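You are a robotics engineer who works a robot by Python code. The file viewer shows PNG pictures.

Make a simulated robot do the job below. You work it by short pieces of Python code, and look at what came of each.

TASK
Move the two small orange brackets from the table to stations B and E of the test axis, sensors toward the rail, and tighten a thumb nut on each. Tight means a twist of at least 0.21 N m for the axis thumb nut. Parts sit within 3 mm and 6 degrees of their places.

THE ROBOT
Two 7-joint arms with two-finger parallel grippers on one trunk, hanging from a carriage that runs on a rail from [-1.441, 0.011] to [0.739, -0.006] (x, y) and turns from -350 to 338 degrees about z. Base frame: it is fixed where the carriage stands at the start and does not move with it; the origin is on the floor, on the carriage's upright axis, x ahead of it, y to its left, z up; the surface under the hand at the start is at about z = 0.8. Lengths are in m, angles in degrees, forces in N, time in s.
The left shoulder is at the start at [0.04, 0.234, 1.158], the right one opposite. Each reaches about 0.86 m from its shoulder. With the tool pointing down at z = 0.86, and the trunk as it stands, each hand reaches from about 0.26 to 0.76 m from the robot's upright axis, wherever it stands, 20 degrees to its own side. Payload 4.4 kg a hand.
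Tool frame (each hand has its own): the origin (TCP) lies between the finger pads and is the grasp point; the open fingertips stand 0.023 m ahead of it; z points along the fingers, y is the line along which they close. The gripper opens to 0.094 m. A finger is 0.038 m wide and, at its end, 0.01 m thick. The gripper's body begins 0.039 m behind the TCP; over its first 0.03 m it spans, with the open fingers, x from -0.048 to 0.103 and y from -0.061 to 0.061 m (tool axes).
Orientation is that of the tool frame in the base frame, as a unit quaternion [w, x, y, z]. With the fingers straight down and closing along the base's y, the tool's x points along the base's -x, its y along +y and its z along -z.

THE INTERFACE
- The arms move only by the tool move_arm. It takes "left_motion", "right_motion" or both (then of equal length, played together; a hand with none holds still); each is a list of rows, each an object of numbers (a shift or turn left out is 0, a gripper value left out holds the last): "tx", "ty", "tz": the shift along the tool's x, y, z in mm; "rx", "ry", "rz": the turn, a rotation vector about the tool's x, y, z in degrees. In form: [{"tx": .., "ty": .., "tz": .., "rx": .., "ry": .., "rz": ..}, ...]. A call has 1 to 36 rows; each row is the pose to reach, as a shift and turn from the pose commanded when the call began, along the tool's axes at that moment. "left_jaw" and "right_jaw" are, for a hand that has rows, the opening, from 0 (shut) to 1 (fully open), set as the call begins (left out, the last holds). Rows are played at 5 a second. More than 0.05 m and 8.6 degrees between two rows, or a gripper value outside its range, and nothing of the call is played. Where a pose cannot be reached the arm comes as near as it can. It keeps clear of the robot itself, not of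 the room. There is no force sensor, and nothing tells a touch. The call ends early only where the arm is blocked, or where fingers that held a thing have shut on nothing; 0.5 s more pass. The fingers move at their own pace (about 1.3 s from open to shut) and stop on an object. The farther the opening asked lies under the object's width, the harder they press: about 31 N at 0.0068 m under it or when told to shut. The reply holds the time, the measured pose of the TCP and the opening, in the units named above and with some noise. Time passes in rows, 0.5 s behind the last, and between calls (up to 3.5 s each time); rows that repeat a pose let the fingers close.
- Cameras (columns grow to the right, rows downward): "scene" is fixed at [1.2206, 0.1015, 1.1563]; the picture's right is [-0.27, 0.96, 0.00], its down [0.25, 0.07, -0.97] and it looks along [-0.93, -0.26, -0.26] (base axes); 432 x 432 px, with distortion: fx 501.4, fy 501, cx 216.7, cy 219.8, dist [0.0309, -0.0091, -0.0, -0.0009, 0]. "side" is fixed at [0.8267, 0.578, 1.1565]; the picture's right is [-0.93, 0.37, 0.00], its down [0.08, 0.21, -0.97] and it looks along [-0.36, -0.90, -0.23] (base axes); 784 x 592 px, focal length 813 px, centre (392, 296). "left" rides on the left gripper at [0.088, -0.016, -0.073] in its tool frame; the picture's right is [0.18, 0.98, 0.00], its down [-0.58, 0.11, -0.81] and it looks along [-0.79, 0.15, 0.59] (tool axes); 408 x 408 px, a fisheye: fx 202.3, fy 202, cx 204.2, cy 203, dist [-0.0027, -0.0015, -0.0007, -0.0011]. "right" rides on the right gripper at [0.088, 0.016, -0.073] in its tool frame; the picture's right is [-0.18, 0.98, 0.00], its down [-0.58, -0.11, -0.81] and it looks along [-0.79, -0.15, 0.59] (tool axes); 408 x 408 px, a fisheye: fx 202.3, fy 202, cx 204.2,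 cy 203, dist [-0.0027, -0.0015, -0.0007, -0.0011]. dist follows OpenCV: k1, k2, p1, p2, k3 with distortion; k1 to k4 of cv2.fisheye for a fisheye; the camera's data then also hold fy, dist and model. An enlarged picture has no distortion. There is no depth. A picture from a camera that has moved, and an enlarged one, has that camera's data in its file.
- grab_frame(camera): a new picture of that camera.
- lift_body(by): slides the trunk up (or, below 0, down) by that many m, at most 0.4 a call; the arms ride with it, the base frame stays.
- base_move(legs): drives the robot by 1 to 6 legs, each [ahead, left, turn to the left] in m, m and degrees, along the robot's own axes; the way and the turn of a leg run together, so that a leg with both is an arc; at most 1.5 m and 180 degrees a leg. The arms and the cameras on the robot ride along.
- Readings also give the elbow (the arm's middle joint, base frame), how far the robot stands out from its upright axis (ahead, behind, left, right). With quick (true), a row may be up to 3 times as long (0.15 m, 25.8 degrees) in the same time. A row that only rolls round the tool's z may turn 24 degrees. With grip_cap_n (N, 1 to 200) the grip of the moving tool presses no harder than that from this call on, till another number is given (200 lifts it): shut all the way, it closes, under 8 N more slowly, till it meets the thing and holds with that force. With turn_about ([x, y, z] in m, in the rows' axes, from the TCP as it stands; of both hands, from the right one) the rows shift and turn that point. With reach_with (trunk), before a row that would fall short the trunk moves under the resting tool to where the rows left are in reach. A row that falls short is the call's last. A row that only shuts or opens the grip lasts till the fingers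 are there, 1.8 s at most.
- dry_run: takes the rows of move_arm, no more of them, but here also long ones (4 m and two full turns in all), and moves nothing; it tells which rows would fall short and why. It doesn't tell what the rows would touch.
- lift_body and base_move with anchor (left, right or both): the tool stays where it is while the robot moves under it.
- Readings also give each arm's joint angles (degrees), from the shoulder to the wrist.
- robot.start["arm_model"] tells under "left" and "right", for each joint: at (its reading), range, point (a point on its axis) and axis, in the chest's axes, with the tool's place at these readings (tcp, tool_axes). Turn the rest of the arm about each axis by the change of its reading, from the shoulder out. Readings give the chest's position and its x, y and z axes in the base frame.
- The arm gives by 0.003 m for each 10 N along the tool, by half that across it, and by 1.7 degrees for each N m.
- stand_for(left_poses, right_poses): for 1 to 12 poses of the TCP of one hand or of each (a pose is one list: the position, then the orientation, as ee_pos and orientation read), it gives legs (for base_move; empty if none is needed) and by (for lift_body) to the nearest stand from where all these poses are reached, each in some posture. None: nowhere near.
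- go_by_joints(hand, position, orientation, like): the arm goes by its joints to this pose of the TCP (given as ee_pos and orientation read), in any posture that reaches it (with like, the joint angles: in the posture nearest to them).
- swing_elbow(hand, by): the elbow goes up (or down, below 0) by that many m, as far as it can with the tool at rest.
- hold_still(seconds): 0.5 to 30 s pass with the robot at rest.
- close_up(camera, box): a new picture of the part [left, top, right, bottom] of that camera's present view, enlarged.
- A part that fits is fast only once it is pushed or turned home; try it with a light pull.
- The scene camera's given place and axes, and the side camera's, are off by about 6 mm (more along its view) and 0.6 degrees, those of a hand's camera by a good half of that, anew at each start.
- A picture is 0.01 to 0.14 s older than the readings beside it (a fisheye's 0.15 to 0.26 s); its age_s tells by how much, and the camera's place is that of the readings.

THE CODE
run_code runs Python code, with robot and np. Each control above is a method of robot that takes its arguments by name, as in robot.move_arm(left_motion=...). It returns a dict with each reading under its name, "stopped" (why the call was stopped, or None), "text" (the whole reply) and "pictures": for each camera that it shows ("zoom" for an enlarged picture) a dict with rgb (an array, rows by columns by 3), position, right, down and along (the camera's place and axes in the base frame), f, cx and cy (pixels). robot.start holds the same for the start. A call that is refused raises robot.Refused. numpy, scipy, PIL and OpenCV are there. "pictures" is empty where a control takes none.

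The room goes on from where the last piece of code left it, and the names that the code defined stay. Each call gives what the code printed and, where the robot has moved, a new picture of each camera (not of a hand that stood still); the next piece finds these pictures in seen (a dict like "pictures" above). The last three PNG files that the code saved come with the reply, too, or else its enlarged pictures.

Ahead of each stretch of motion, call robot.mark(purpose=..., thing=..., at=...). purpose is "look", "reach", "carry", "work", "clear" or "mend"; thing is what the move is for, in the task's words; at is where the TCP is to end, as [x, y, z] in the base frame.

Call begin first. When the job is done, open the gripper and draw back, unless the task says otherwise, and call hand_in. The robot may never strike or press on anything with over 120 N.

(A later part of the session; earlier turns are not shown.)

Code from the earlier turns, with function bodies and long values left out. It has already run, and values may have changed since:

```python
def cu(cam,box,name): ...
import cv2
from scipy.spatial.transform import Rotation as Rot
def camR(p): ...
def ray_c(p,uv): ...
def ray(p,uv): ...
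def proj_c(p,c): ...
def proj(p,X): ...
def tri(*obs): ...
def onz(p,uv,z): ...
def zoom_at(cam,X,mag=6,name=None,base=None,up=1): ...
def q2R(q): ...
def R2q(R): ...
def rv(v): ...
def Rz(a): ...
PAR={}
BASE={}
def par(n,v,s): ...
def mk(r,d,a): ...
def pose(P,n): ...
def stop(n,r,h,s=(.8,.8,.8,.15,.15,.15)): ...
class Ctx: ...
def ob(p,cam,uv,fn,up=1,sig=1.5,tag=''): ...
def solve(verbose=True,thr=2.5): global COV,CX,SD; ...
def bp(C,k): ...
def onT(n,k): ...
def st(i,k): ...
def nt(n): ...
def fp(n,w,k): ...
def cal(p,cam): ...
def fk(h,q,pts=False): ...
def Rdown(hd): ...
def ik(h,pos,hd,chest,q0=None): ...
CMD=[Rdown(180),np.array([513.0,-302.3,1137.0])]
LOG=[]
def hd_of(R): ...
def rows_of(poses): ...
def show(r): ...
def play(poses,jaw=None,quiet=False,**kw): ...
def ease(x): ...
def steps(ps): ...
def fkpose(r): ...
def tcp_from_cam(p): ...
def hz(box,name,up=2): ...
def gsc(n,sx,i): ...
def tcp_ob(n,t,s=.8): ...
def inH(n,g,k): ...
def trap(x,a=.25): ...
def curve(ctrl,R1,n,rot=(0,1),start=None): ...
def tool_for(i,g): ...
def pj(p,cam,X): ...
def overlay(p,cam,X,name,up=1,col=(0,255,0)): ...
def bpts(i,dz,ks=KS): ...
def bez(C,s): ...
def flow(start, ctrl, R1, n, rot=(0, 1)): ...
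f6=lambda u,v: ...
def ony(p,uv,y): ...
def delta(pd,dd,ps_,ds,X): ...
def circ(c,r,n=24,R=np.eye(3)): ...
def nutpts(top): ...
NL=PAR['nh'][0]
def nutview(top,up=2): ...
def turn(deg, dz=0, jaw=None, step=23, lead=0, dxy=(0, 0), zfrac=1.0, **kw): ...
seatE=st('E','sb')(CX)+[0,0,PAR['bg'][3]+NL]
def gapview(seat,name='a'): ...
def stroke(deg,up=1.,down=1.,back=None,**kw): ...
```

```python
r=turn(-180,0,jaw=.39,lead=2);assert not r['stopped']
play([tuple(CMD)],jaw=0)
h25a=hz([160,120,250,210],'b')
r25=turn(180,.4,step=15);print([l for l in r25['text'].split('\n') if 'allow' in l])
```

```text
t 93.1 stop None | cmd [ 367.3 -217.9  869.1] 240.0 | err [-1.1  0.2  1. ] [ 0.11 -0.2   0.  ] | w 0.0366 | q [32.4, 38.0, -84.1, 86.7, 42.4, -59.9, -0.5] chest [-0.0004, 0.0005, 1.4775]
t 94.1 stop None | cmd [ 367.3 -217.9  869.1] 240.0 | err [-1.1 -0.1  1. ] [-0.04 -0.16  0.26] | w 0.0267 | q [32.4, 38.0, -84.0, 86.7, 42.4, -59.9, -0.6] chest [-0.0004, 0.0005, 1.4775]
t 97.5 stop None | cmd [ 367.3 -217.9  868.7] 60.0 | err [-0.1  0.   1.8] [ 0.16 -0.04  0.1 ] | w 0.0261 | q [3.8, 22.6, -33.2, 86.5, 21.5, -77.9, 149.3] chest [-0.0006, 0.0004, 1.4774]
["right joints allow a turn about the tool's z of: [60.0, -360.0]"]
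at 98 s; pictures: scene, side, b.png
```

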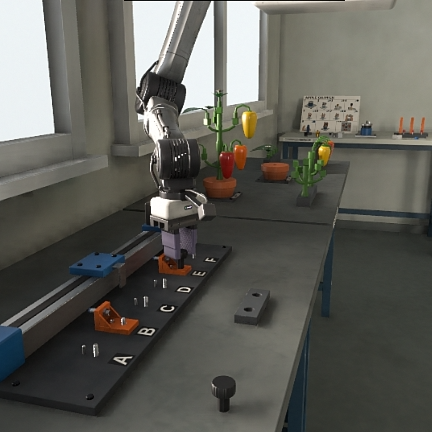

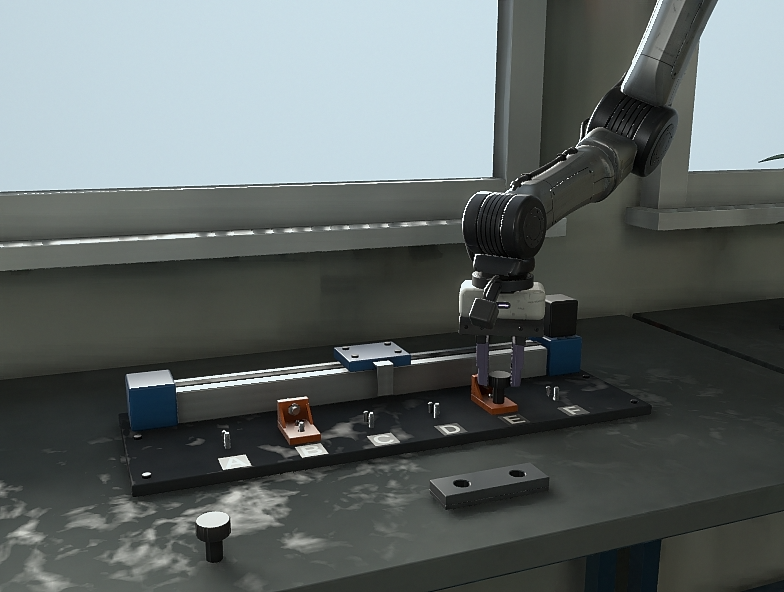

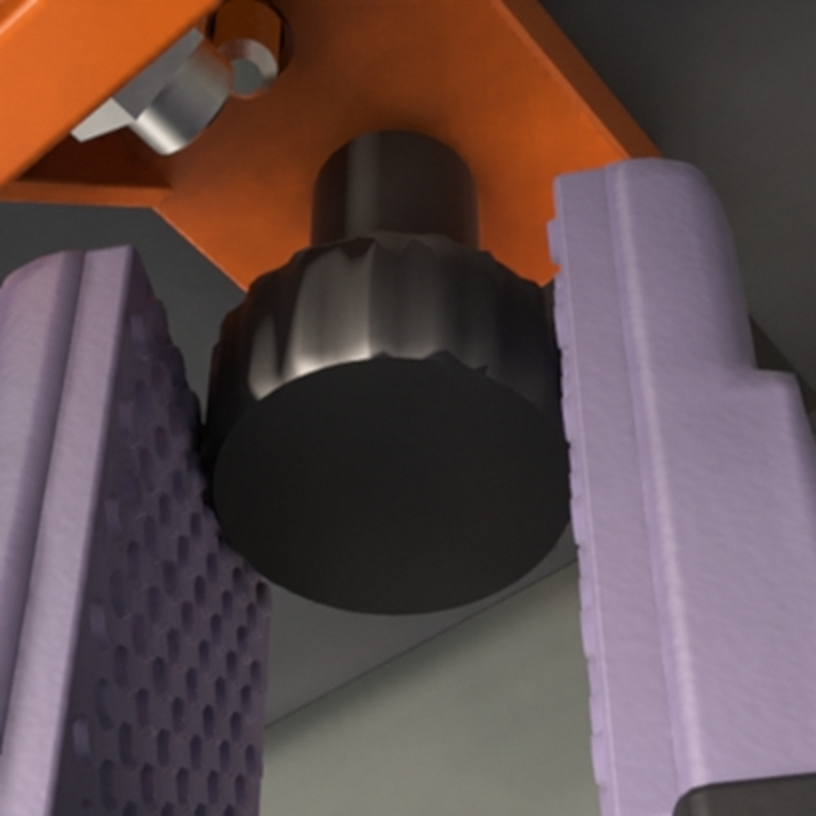

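```python
d25=gapview(seatE);h25=hz([160,120,250,210],'c');print(hd_of(camR(h25)@BASE['right'][0].T))
```

```text
gap mm 0.14 [ 0.3  0.3  0.3  0.2  0.2  0.2  0.2 -0.1 -0.   0.   0.   0.1  0.1]
60.082328799407264
at 98 s; pictures: a.png, c.png
```

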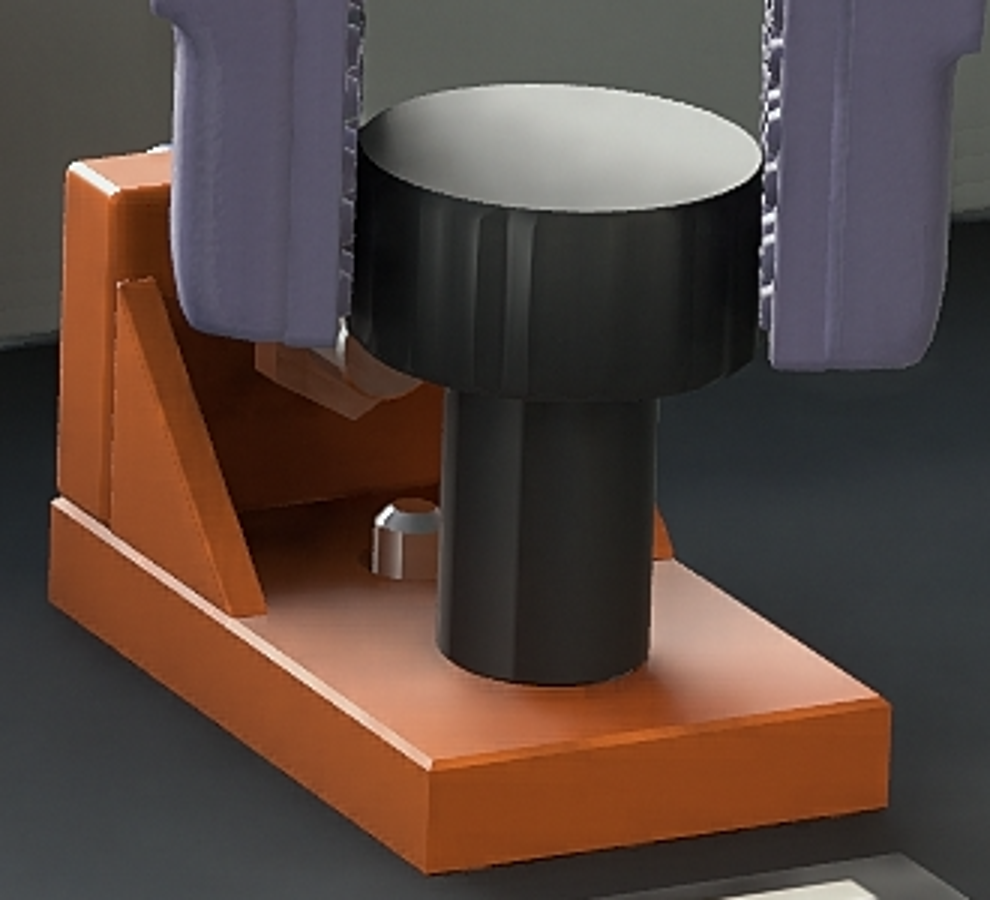

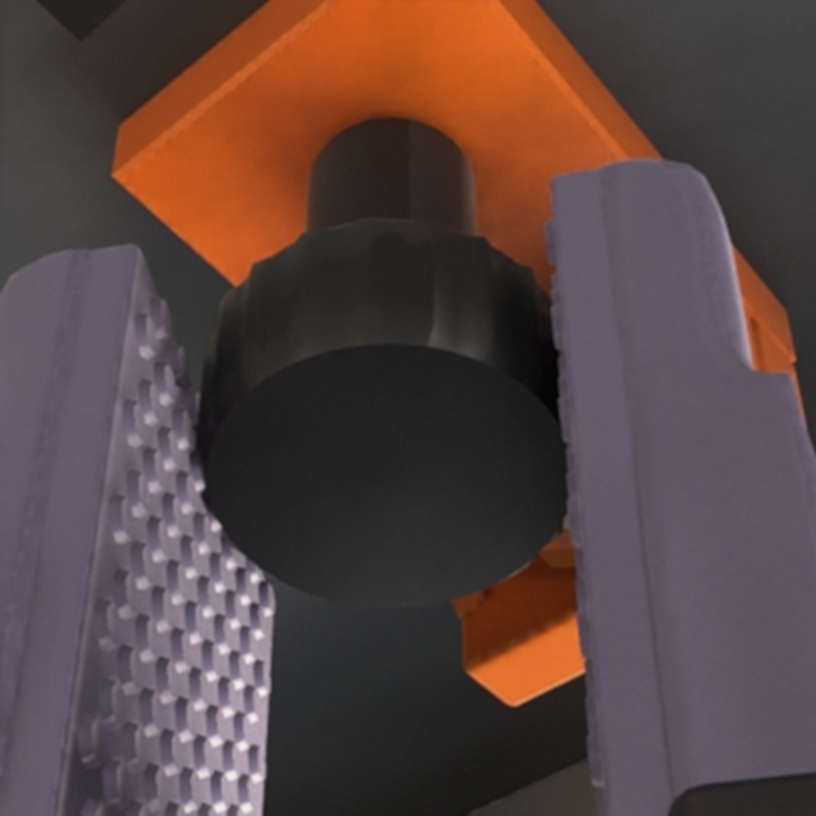

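```python
def herr(i):
    R,t,r=LOG[i];Rf=fkpose(r)[0];return round(float(np.degrees(Rot.from_matrix(Rf@R.T).as_rotvec()[2])),2)
print([herr(i) for i in range(-14,0)])
r26=turn(35,0,jaw=0,step=7,lead=2,grip_cap_n=200);print(herr(-1),r26['right_elbow'],r26['stands out'])
d26a=zoom_at('side',(seatE+[40,15,75])/1000,6,'b')
```

```text
[-0.14, -0.1, 0.31, -0.2, -0.15, 0.07, 0.16, -0.14, 0.14, 0.06, -0.48, 0.19, 0.22, 0.17]
t 99.4 stop None | cmd [ 367.3 -217.9  868.7] 25.0 | err [-1.1 -0.2  0.9] [ 0.25 -0.06  0.65] | w 0.0261 | q [-2.8, 6.8, -10.9, 86.5, 6.5, -82.4, 164.8] chest [0.0001, 0.0004, 1.4785]
0.63 [0.0507, -0.273, 1.1045] [0.583, 0.094, 0.432, 0.334]
at 99 s; pictures: scene, right, side, b.png
```

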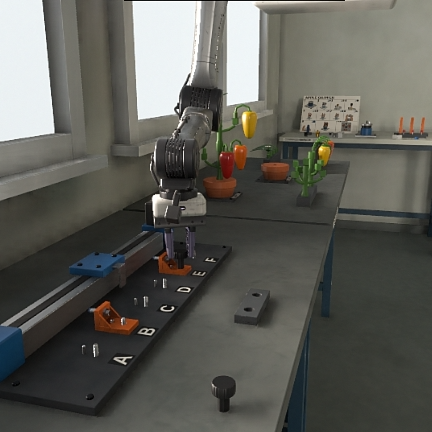

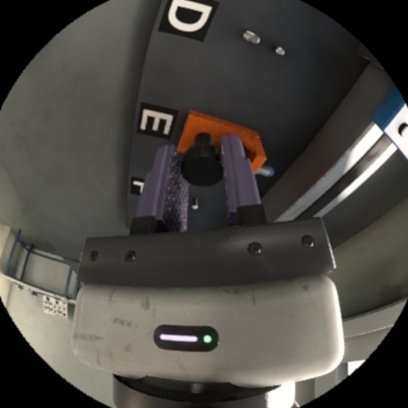

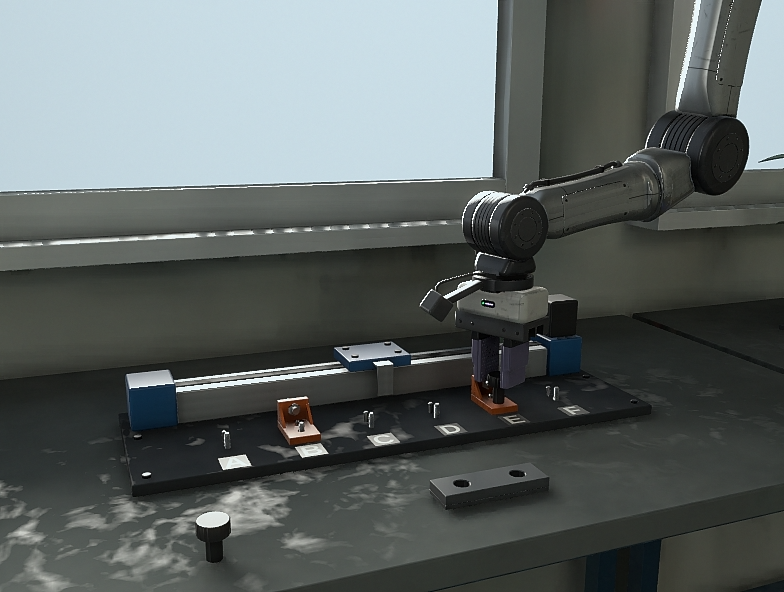

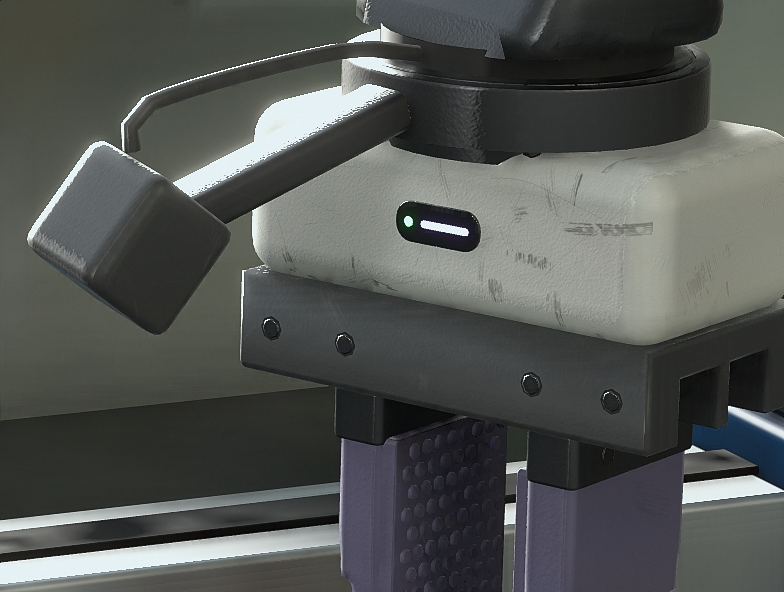

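```python
d26=gapview(seatE);h26=hz([110,60,300,250],'b');d26b=zoom_at('side',(seatE+[40,15,75])/1000,6);s26=zoom_at('scene',(seatE+[40,15,75])/1000,4)
robot.mark(purpose='clear',thing='thumb nut',at=list((CMD[1]+[0,0,40])/1000))
r27=play([tuple(CMD)],jaw=.48);print(herr(-1))
h27=hz([110,60,300,250],'c');d27b=zoom_at('side',(seatE+[40,15,75])/1000,6);s27=zoom_at('scene',(seatE+[40,15,75])/1000,4,'b',up=2)
```

```text
gap mm 0.16 [ 0.3  0.3  0.3  0.3  0.2  0.2  0.2 -0.   0.   0.1  0.1  0.1  0.1]
t 100.1 stop None | cmd [ 367.3 -217.9  868.7] 25.0 | err [-0.2  0.4 -0.9] [ 0.36 -0.04 -0.04] | w 0.0453 | q [-2.8, 6.7, -10.7, 86.2, 6.4, -82.2, 165.2] chest [-0.0, 0.0003, 1.4784]
0.01
at 100 s; pictures: scene, right, side, a.png, c.png, b.png
```

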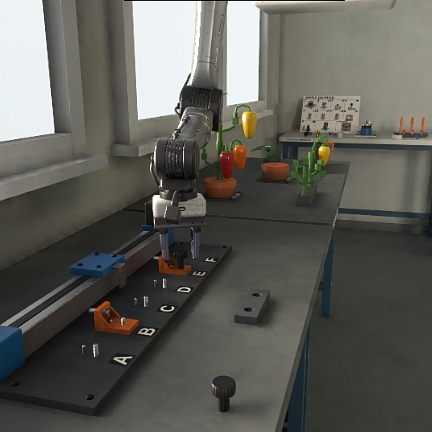

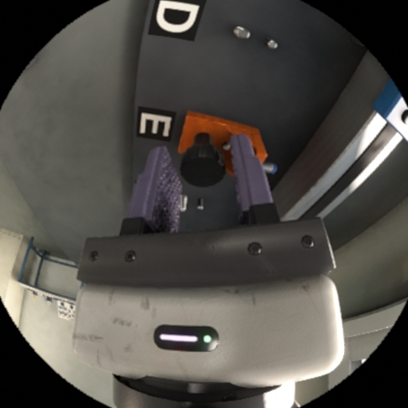

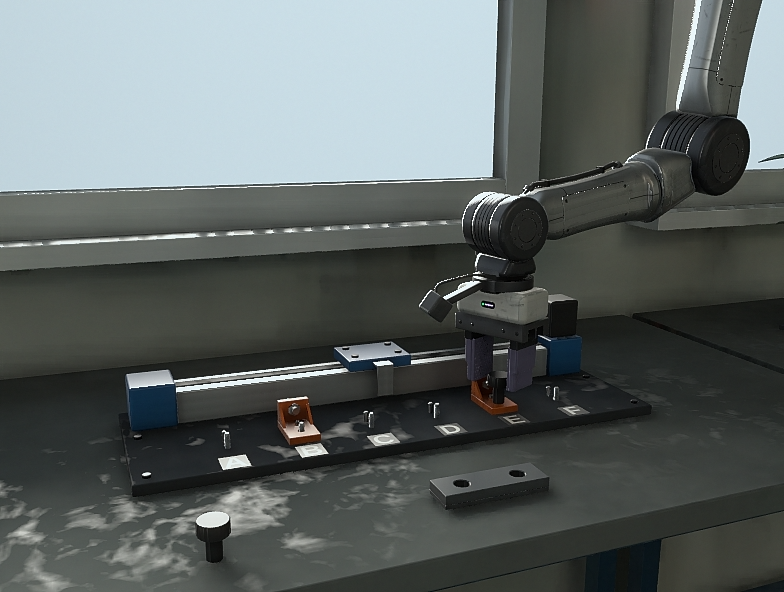

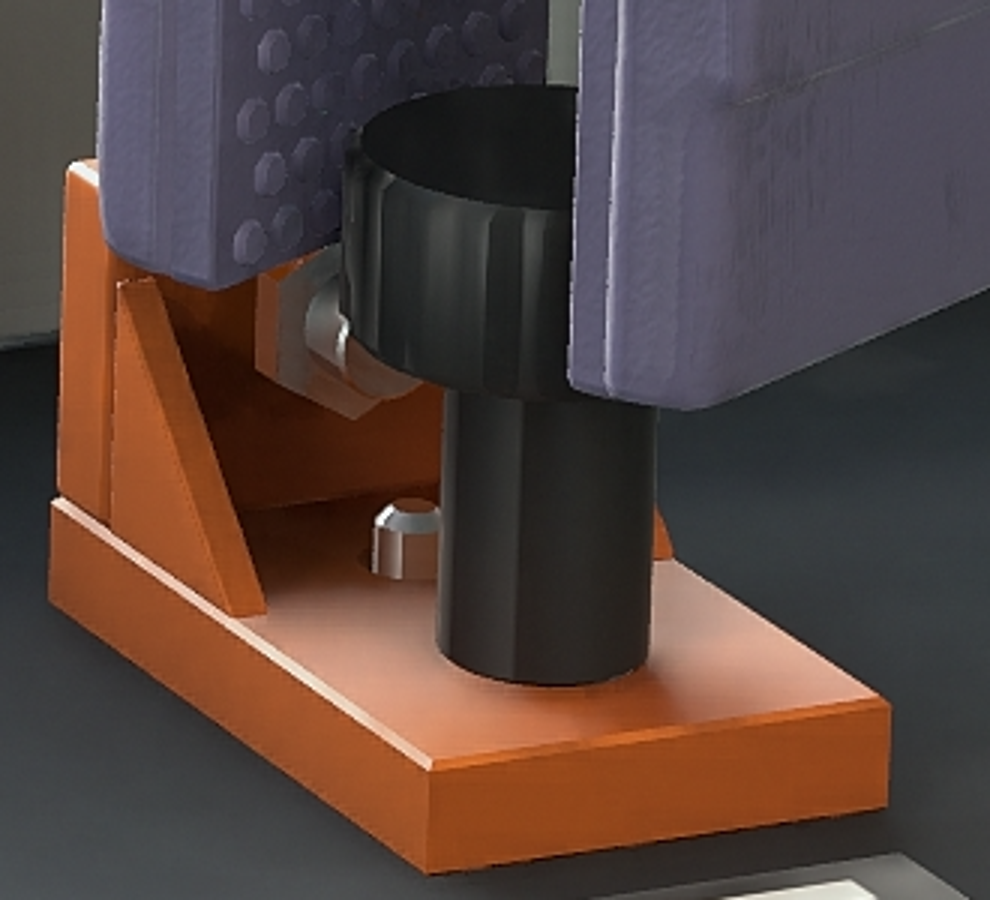

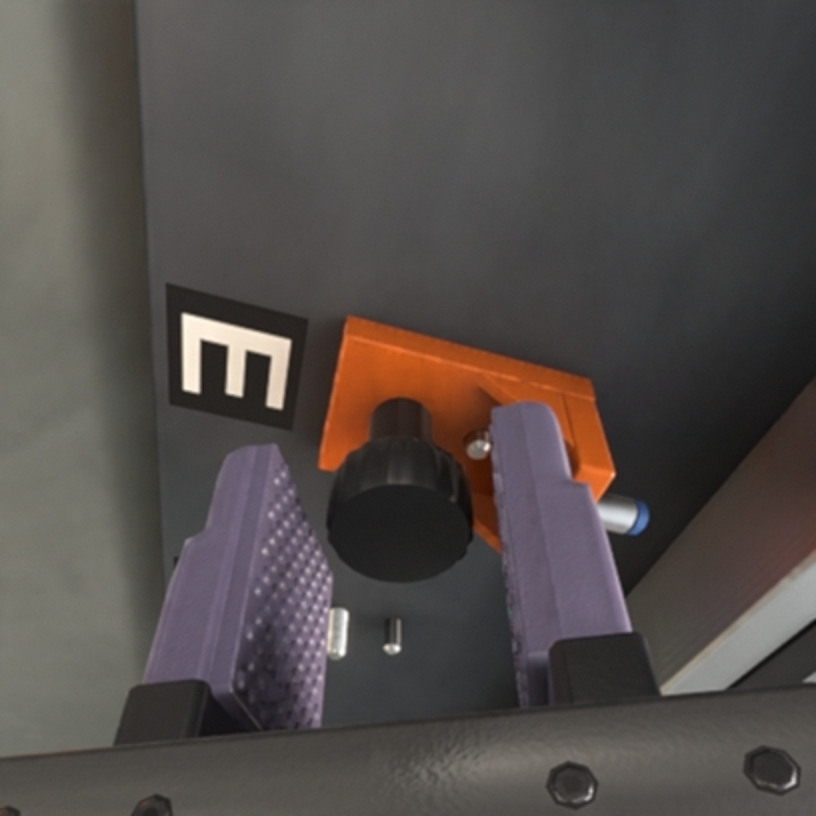

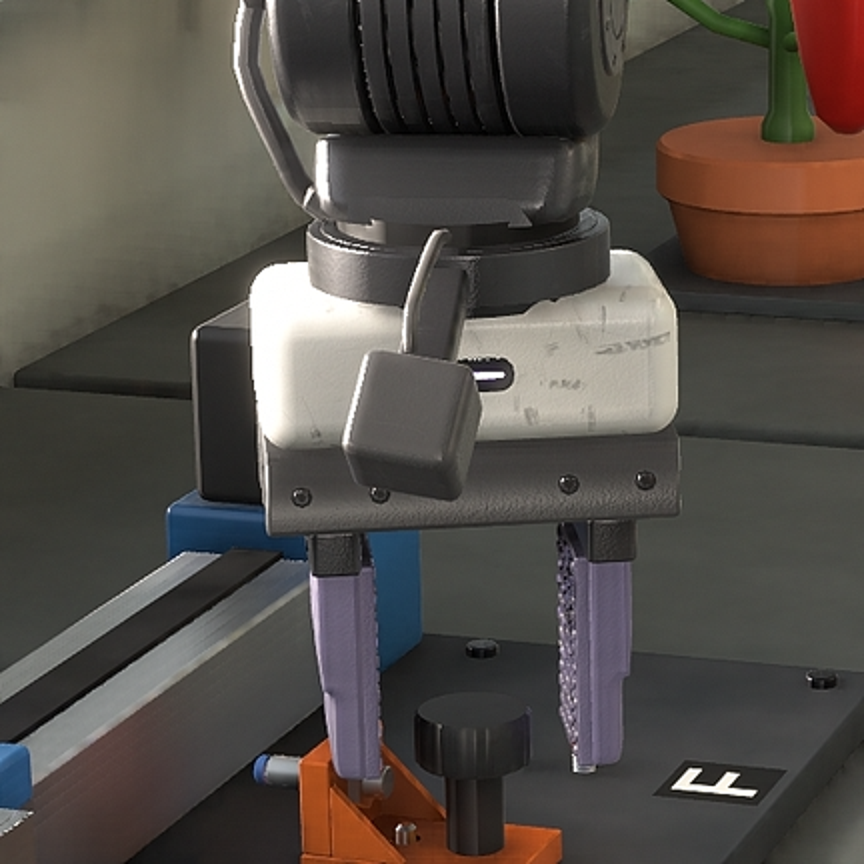

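```python
def shift(a,b,box):
    l,t,r_,bt=box;A=cv2.cvtColor(a['rgb'],cv2.COLOR_RGB2GRAY).astype(np.float32);B=cv2.cvtColor(b['rgb'],cv2.COLOR_RGB2GRAY).astype(np.float32)
    M=np.array([[1,0,l],[0,1,t]],np.float32);_,M=cv2.findTransformECC(A[t:bt,l:r_],B,M,cv2.MOTION_TRANSLATION,(3,100,1e-6));return M[:,2]-[l,t]
cb=shift(s26,s27,(168,195,200,218));bl=shift(s26,s27,(300,120,345,175));print('camera box',cb,'body side',bl,'deg',np.degrees((bl[0]-cb[0])/2.3/90))
def rows_unwrapped(pts,angs):
    R0,t0=CMD;return [dict(zip(('tx','ty','tz','rz'),map(float,[*(R0.T@(p-t0)),a]))) for p,a in zip(pts,angs)]
def sweep(pts,angs,**kw):
    r=robot.move_arm(right_motion=rows_unwrapped(pts,angs),**kw)
    CMD[1]=np.array(pts[-1],float);CMD[0]=CMD[0]@Rz(angs[-1]);LOG.append((CMD[0].copy(),CMD[1].copy(),{k:v for k,v in r.items() if k!='pictures'}));show(r)
    if r['stopped']: print(r['text'])
    return r
gn1=np.array([*PAR['n1'],PAR['zt'][0]+NL+14.8]);c=CMD[1].copy();end=gn1+[-250,0,40]
robot.mark(purpose='reach',thing='second thumb nut',at=list(gn1/1000))
n=22;pts=[bez([c,c+[0,0,75],end+[0,0,15],end],ease(i/n)) for i in range(1,n+1)];angs=[-300*trap((i/n-.14)/.86,.15) for i in range(1,n+1)]
print([p.round(0).tolist() for p in pts[:6]],np.abs(np.diff(angs)).max())
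d=robot.dry_run(right_motion=rows_unwrapped(pts,angs));print(d['text'])
if 'every row' in d['text']:
    try: r28=sweep(pts,angs);print(r28['right_elbow'],r28['stands out'])
    except robot.Refused as ex: print('refused',ex)
```

```text
camera box [-2.8118  1.8001] body side [-0.1299  2.2453] deg 0.7423094464642666
[[367.0, -218.0, 870.0], [368.0, -218.0, 874.0], [368.0, -217.0, 879.0], [370.0, -214.0, 886.0], [373.0, -209.0, 893.0], [378.0, -201.0, 899.0]] 18.65439621937577
every row is in reach
refused row 5 steps farther than a row can; nothing moved
at 100 s; pictures: scene, side
```

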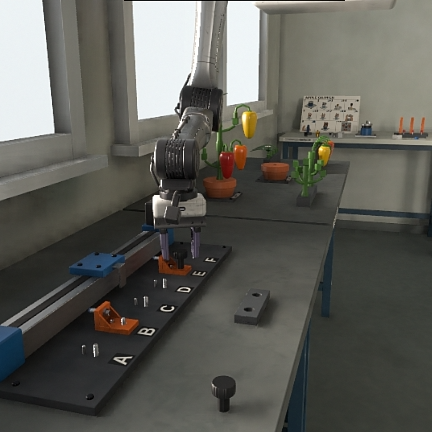

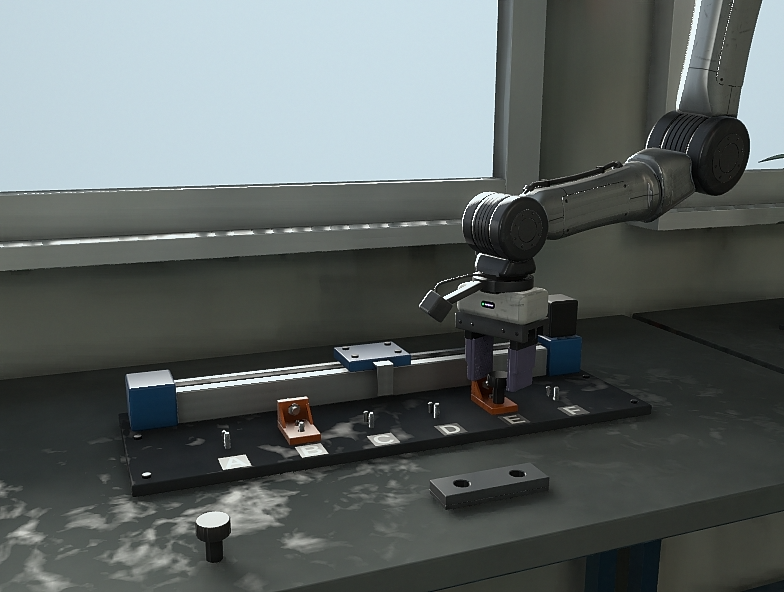

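```python
n=32;pts=[bez([c,c+[0,0,85],end+[0,0,10],end],trap(i/n,.12)) for i in range(1,n+1)];angs=[-230*trap((i/n-.06)/.94,.09) for i in range(1,n+1)]
print([p.round(0).tolist() for p in pts[:6]],np.abs(np.diff(angs)).max())
r28=sweep(pts,angs);print(r28['right_elbow'],r28['stands out'])
assert not r28['stopped']
r29=robot.base_move(legs=[[0.25,0,0]]);print(r29['text'])
```

```text
[[367.0, -218.0, 870.0], [367.0, -218.0, 873.0], [368.0, -217.0, 879.0], [369.0, -215.0, 885.0], [371.0, -212.0, 892.0], [374.0, -207.0, 897.0]] 8.402501753565616
t 107.0 stop None | cmd [484.6 -30.9 888.7] 255.0 | err [-0.2  0.8  1.7] [-0.23  0.11  0.14] | w 0.0453 | q [37.5, 6.1, -70.7, 55.7, 39.9, -70.0, -25.5] chest [-0.0, 0.0002, 1.4785]
[0.2762, -0.2471, 1.186] [0.582, 0.094, 0.432, 0.327]
time: 109.0
left_ee_pos: [0.7841, 0.0872, 1.4069]
left_orientation: [0.0, 0.001, 1.0, -0.001]
left_gripper_width: 0.0938
left_joint angles: [80.6, 22.7, -61.6, 94.8, 82.6, -115.2, 68.3]
left_elbow: [0.6442, 0.35, 1.4329]
right_ee_pos: [0.7362, -0.033, 0.8905]
right_orientation: [-0.001, -0.609, 0.793, 0.0]
right_gripper_width: 0.0453
right_joint angles: [37.5, 6.0, -70.7, 55.7, 39.9, -70.0, -25.4]
right_elbow: [0.5249, -0.248, 1.1862]
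trunk travel left (down, up): [-0.615, 0.155]
robot x, y, heading: [0.2483, -0.0015, 0.0]
stands out: [0.582, 0.094, 0.432, 0.326]
chest position: [0.2514, -0.0013, 1.4785]
chest axes: [[1.0, -0.0014, 0.0001], [0.0014, 1.0, 0.0], [-0.0001, 0.0, 1.0]]
at 109 s; pictures: scene, right, left, side
```

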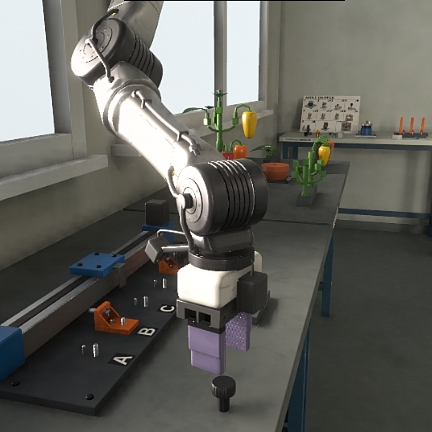

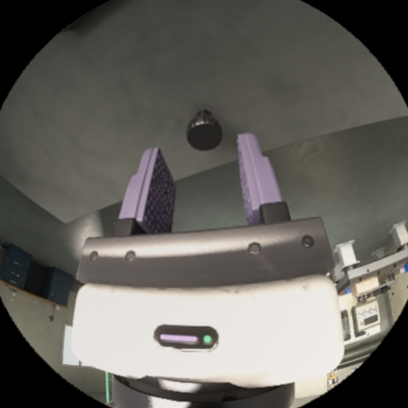

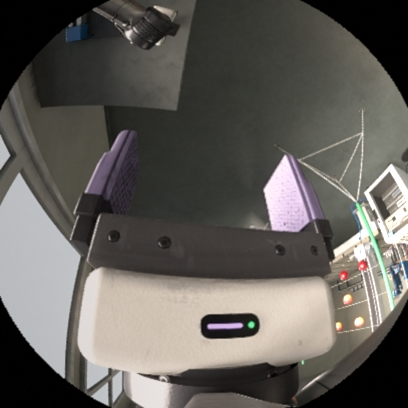

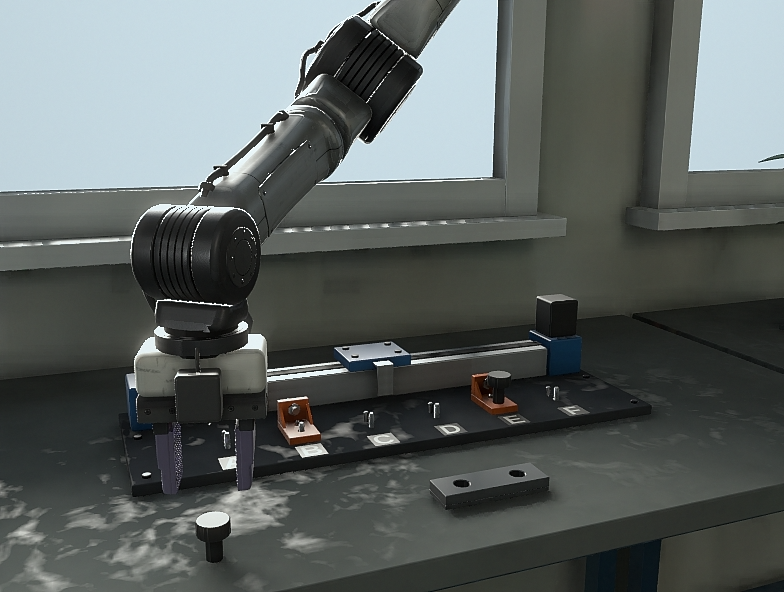

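```python
t=np.array(r29['right_ee_pos'])
d29=zoom_at('side',t+[0,0,.015],4.5,'a');s29=zoom_at('scene',t+[0,0,.015],3.6,'b',up=2);h29=hz([130,70,270,210],'c');print(tcp_from_cam(h29))
```

```text
[735.1375 -32.5731 889.6037]
at 109 s; pictures: a.png, b.png, c.png
```

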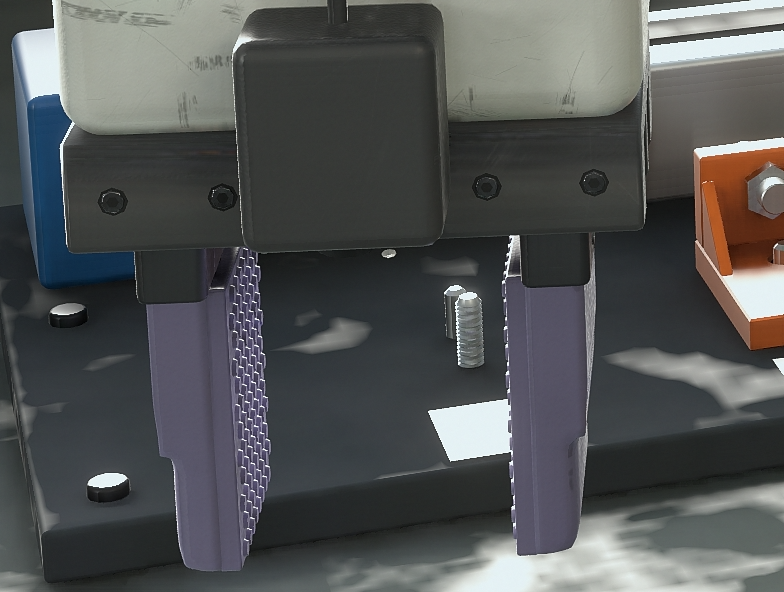

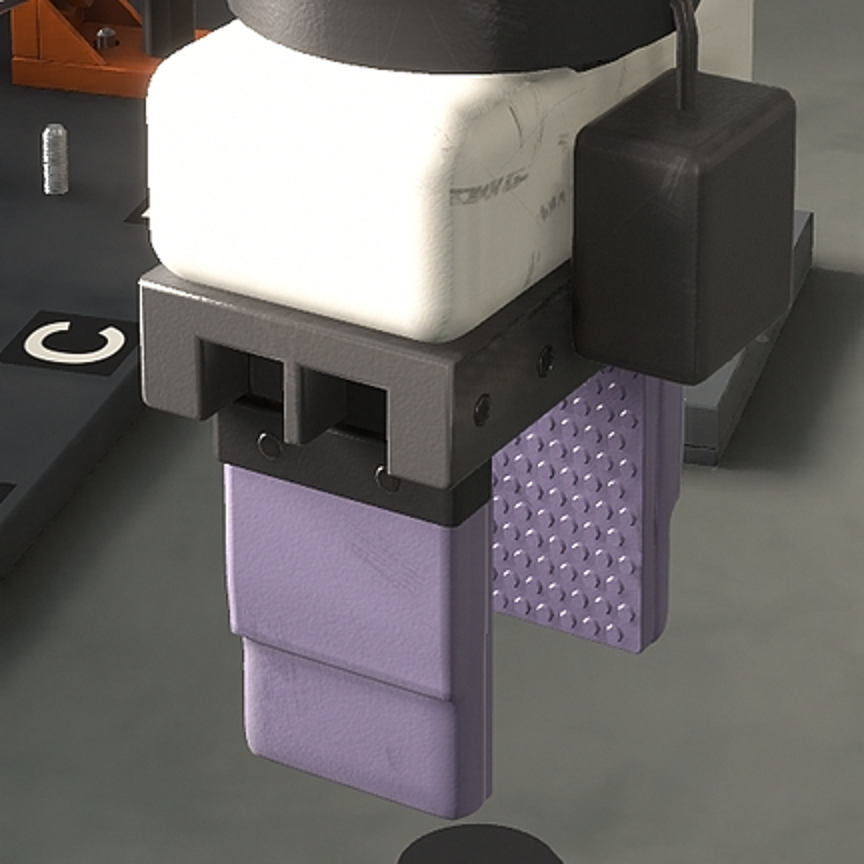

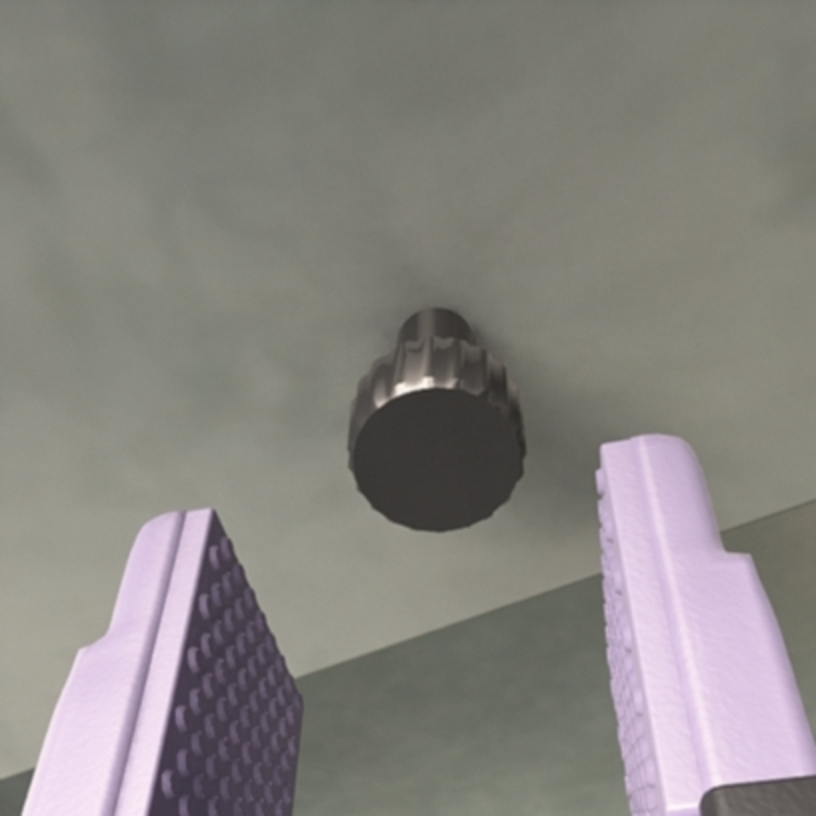

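```python
stop('R29',r29,'right',(3,3,1,.15,.15,.3));HC=('R29','right')
for i,uv in enumerate([(112,201),(222,197),(486,186),(594,182)]): ob(d29,'side',uv,gsc('R29',-1,i),1,1.2,'gs29')
for i,uv in enumerate([(483,409),(546,361)]): ob(s29,'scene',uv,gsc('R29',-1,i),2,.8,'gs29')
ob(s29,'scene',(269,445),fp('R29',45.3,'+-s'),2,.8);ob(s29,'scene',(639,654),fp('R29',45.3,'-+z'),2,1)
ob(d29,'side',(243,571),fp('R29',45.3,'--z'),1,1.5);ob(d29,'side',(518,556),fp('R29',45.3,'-+z'),1,1.5)
ob(h29,HC,(438,464),nt('n1'),2,1,'h29n')
solve();R,t=CX.pose('R29');print(t,hd_of(R),'nut in tool',R.T@(nt('n1')(CX)-t))
CMD[0]=Rz(-.1)@CMD[0];CMD[1]=t-[0,.3,.9]
gn1=nt('n1')(CX)+[0,0,14.8];print(gn1-t)
assert np.abs((gn1-t)[:2]).max()<6
robot.mark(purpose='reach',thing='second thumb nut',at=list(gn1/1000))
r30=play(curve([gn1+[0,0,22],gn1],CMD[0],7))
```

```text
rms 0.529590485008823
[735.3028 -33.1512 889.266 ] 254.9457373373198 nut in tool [-2.3723  0.9586 55.1315]
[ -0.4922   2.3616 -40.3381]
t 110.8 stop None | cmd [734.8 -30.8 848.9] 254.9 | err [1.4 0.5 2. ] [-0.07  0.09  0.15] | w 0.0453 | q [36.9, 0.5, -70.5, 42.1, 40.0, -62.4, -30.2] chest [0.2519, -0.0013, 1.4785]
at 111 s; pictures: scene, right, side
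```

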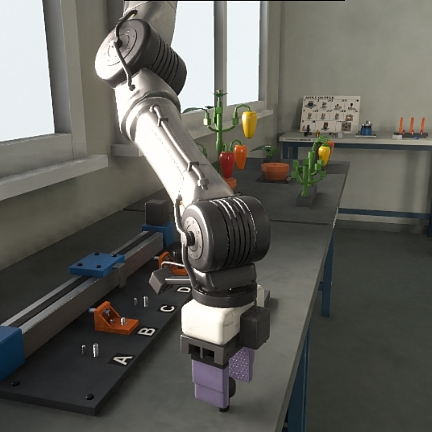

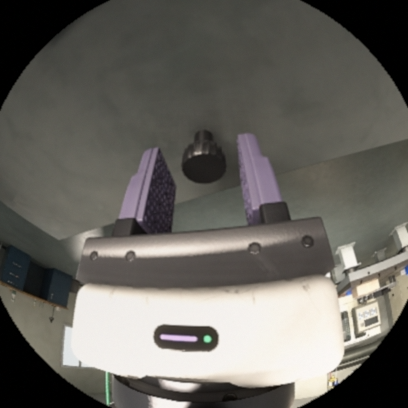

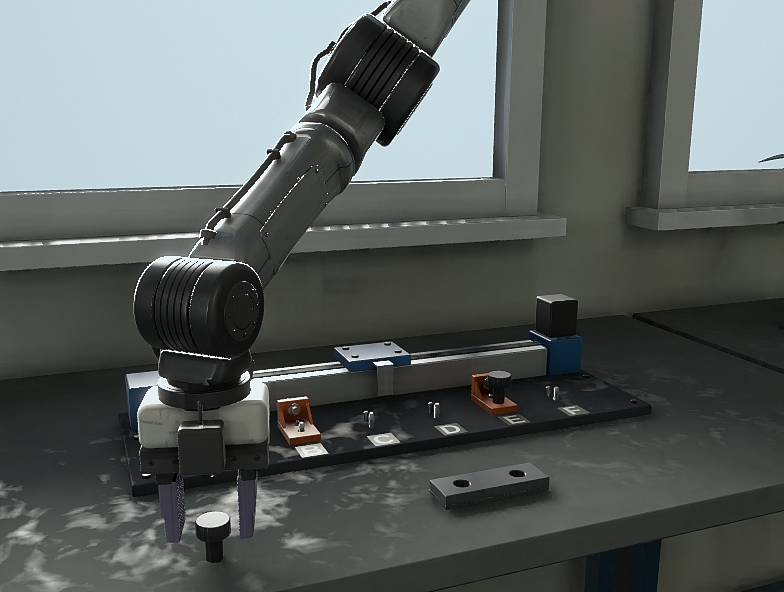

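```python
h30=hz([130,100,270,240],'c')
def nut_in_tool(p,name):
    X=np.vstack([circ([0,0,14.8],13.2),circ([0,0,14.8+NL],7,12),[[0,0,14.8]]]);return overlay(p,'right',X,name,2)[-1]
print(nut_in_tool(h30,'c'));d30=zoom_at('side',(gn1+[0,0,-10])/1000,6,'a')
```

```text
[431. 453.]
at 111 s; pictures: c.png, a.png
```

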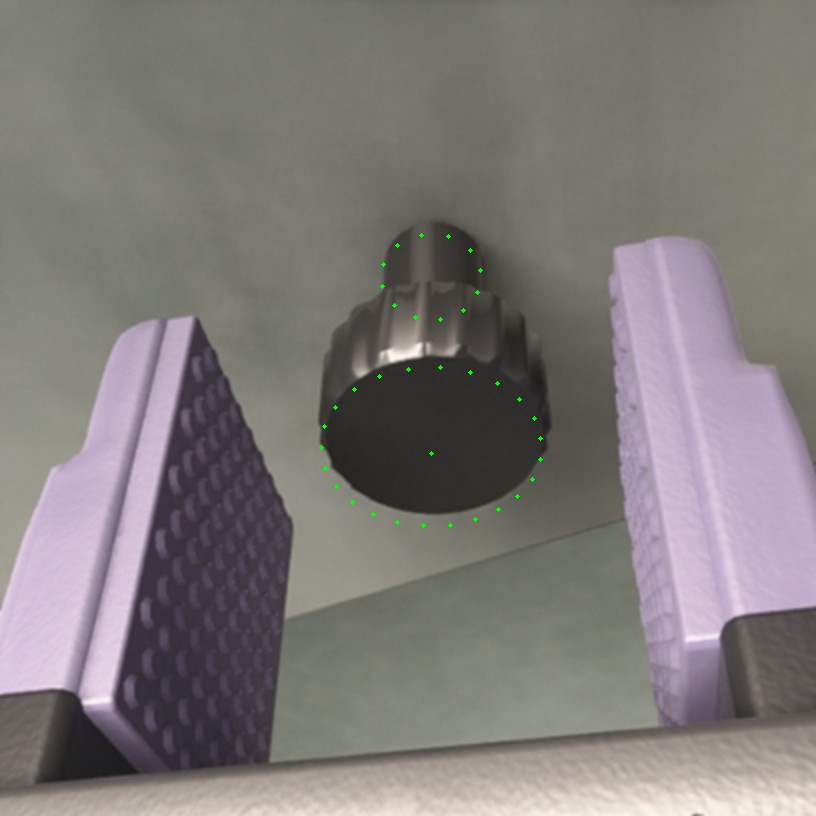

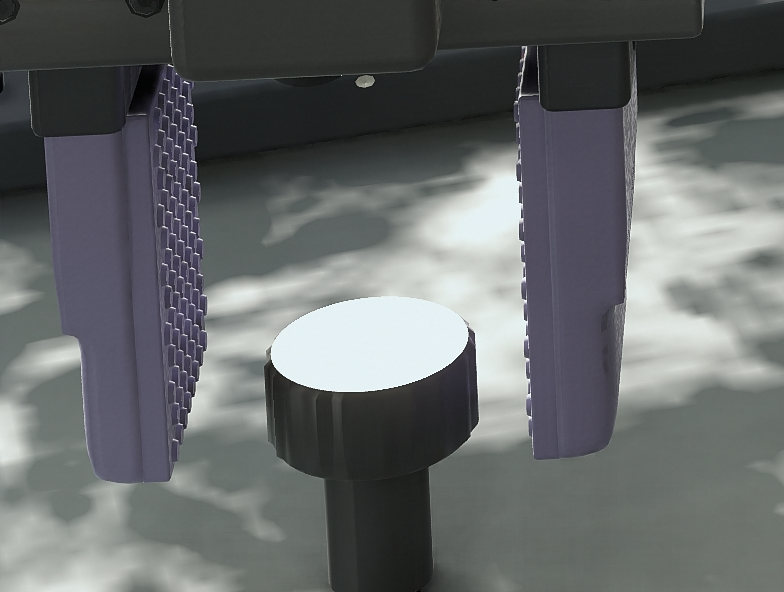

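```python
r31=play([tuple(CMD)]*3,jaw=0,grip_cap_n=20)
h31=hz([130,100,270,240],'c');nut_in_tool(h31,'c')
d31=zoom_at('side',(gn1+[0,0,3])/1000,5,'a');s31=zoom_at('scene',(gn1+[0,0,3])/1000,3.6,'b',up=2)
```

```text
t 112.5 stop None | cmd [734.8 -30.8 848.9] 254.9 | err [1.9 1.3 0.9] [-0.07  0.09 -0.01] | w 0.0269 | q [36.9, 0.5, -70.5, 41.8, 40.0, -62.3, -30.3] chest [0.2519, -0.0014, 1.4785]
at 113 s; pictures: scene, right, side, c.png, a.png, b.png
```

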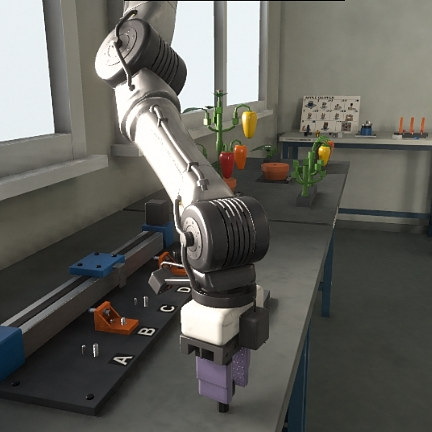

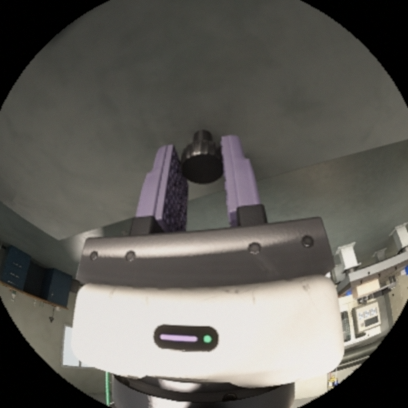

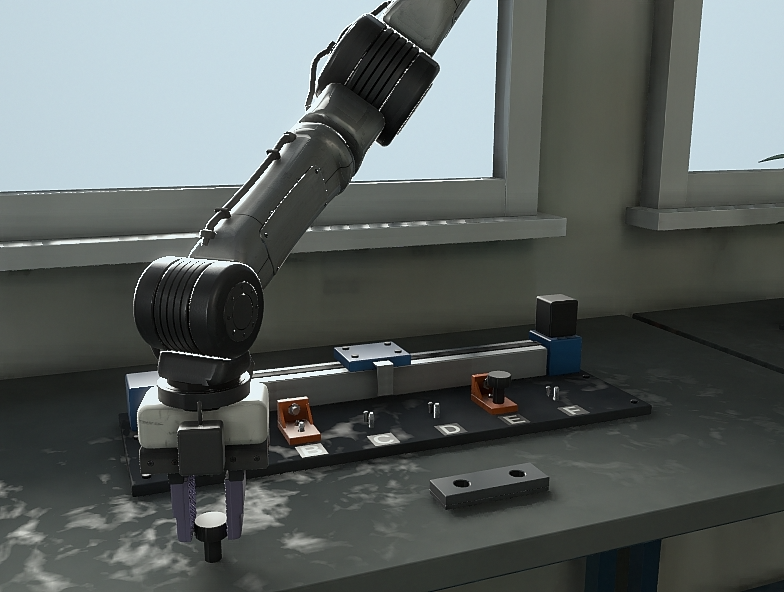

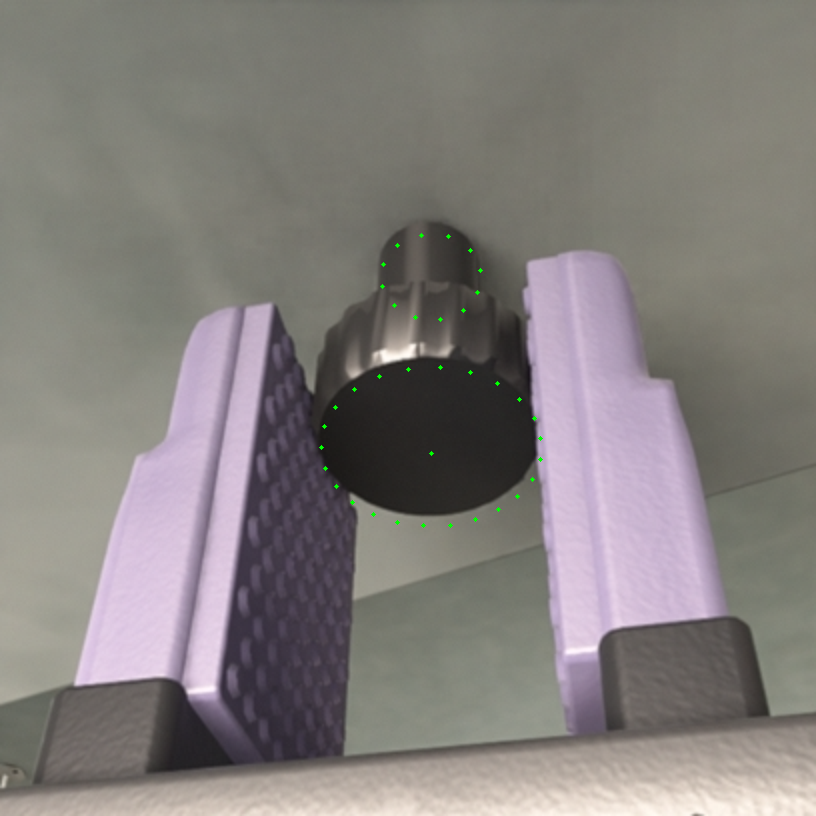

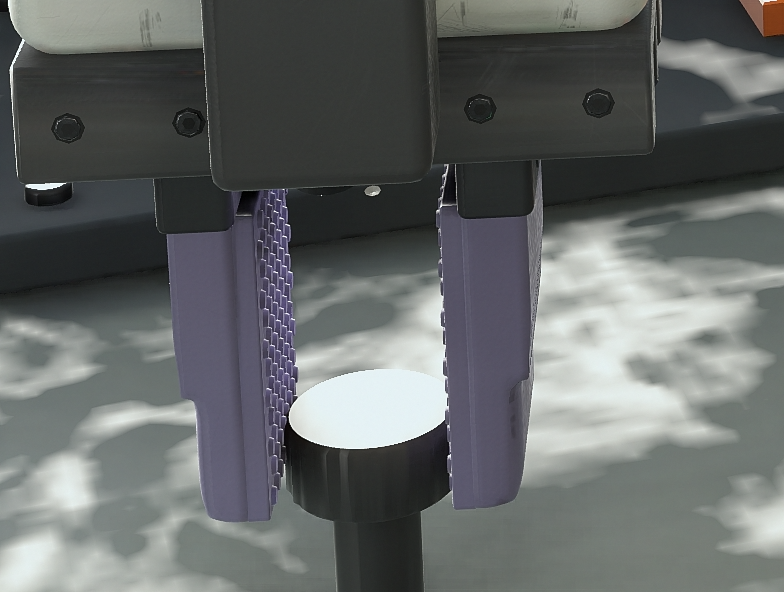

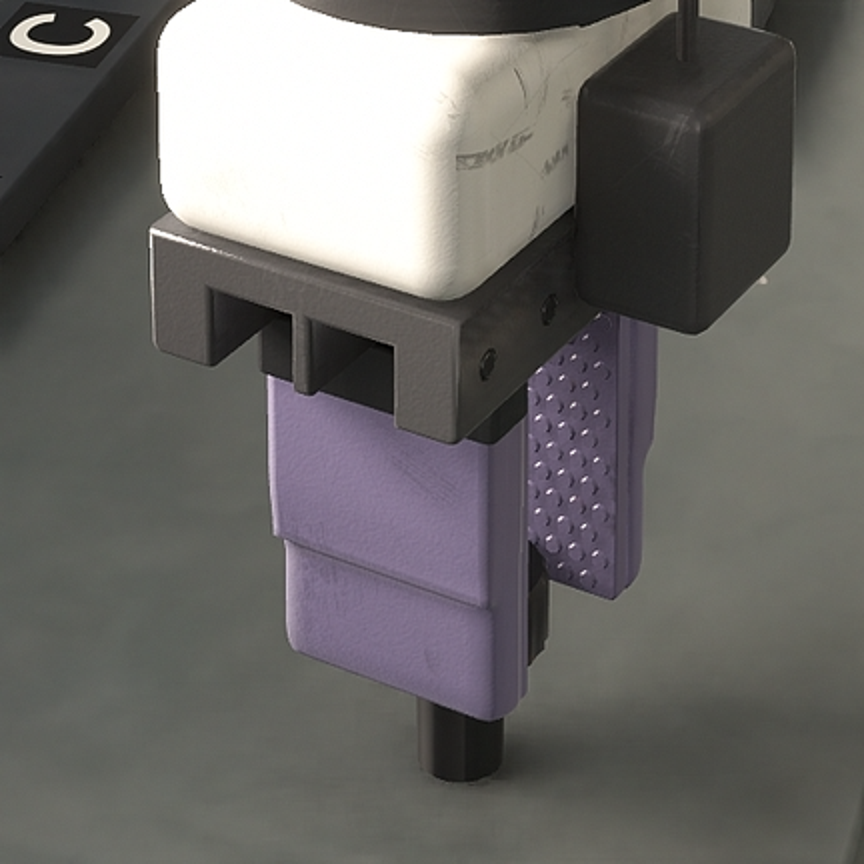

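```python
stop('R31',r31,'right',(3,3,1,.15,.15,.3));HC=('R31','right');par('NH1',[.5,0,15.3],[2,.3,2])
for i,uv in enumerate([(67,128),(188,122),(480,108),(598,103)]): ob(d31,'side',uv,gsc('R31',-1,i),1,1.2,'gs31')
for i,uv in enumerate([(488,363),(550,309)]): ob(s31,'scene',uv,gsc('R31',-1,i),2,.8,'gs31')
ob(s31,'scene',(614,600),fp('R31',26.9,'-+z'),2,1);ob(d31,'side',(270,520),fp('R31',26.9,'--z'));ob(d31,'side',(454,510),fp('R31',26.9,'-+z'))
fn=lambda C:C.at('R31',C['NH1'])
ob(h31,HC,(428.5,443),fn,2,1,'h31n');ob(d31,'side',(371,409),fn,1,1.2,'d31n');ob(s31,'scene',(460.5,758),lambda C:C.at('R31',C['NH1']+[0,0,C['nh'][0]]),2,1,'s31n')
solve();NH=PAR['NH1'].copy();print(NH,SD['NH1'],CX.pose('R31')[1]-CMD[1])
topB=st('B','st')(CX);Rt=Rdown(60);OFF=np.array([.1,.4,.6])
tBn=topB+[0,0,NL+NH[2]]-Rt@[NH[0],0,0]
ps=curve([CMD[1]+[0,0,85],tBn+[0,0,50],tBn-OFF+[0,0,4]],Rt,26,(.1,.98));print(tBn,steps(ps))
d=robot.dry_run(right_motion=rows_of(ps));print(d['text'])
if 'every row' in d['text']:
    robot.mark(purpose='carry',thing='second thumb nut',at=list(tBn/1000))
    r32=play(ps);print(r32['right_elbow'],r32['stands out'],[l for l in r32['text'].split('\n') if 'allow' in l])
```

```text
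rms 0.5261085569342165
[ 1.1461 -0.0922 15.4481] [0.2488 0.1507 0.4256] [1.2926 0.8432 0.5832]
[ 606.48   -220.2579  878.3742] (np.float64(19.77777305351707), np.float64(8.489304812834265))
every row is in reach
t 118.1 stop None | cmd [ 606.4 -220.7  881.8] 60.0 | err [ 1.1 -0.3  2.2] [-0.1  -0.06 -0.16] | w 0.0269 | q [50.3, 38.0, -111.5, 91.3, 47.8, -50.6, -164.5] chest [0.2518, -0.0015, 1.4784]
[0.524, -0.4422, 1.2683] [0.582, 0.094, 0.432, 0.523] ["right joints allow a turn about the tool's z of: [360.0, -30.0]"]
at 118 s; pictures: scene, right, side
```

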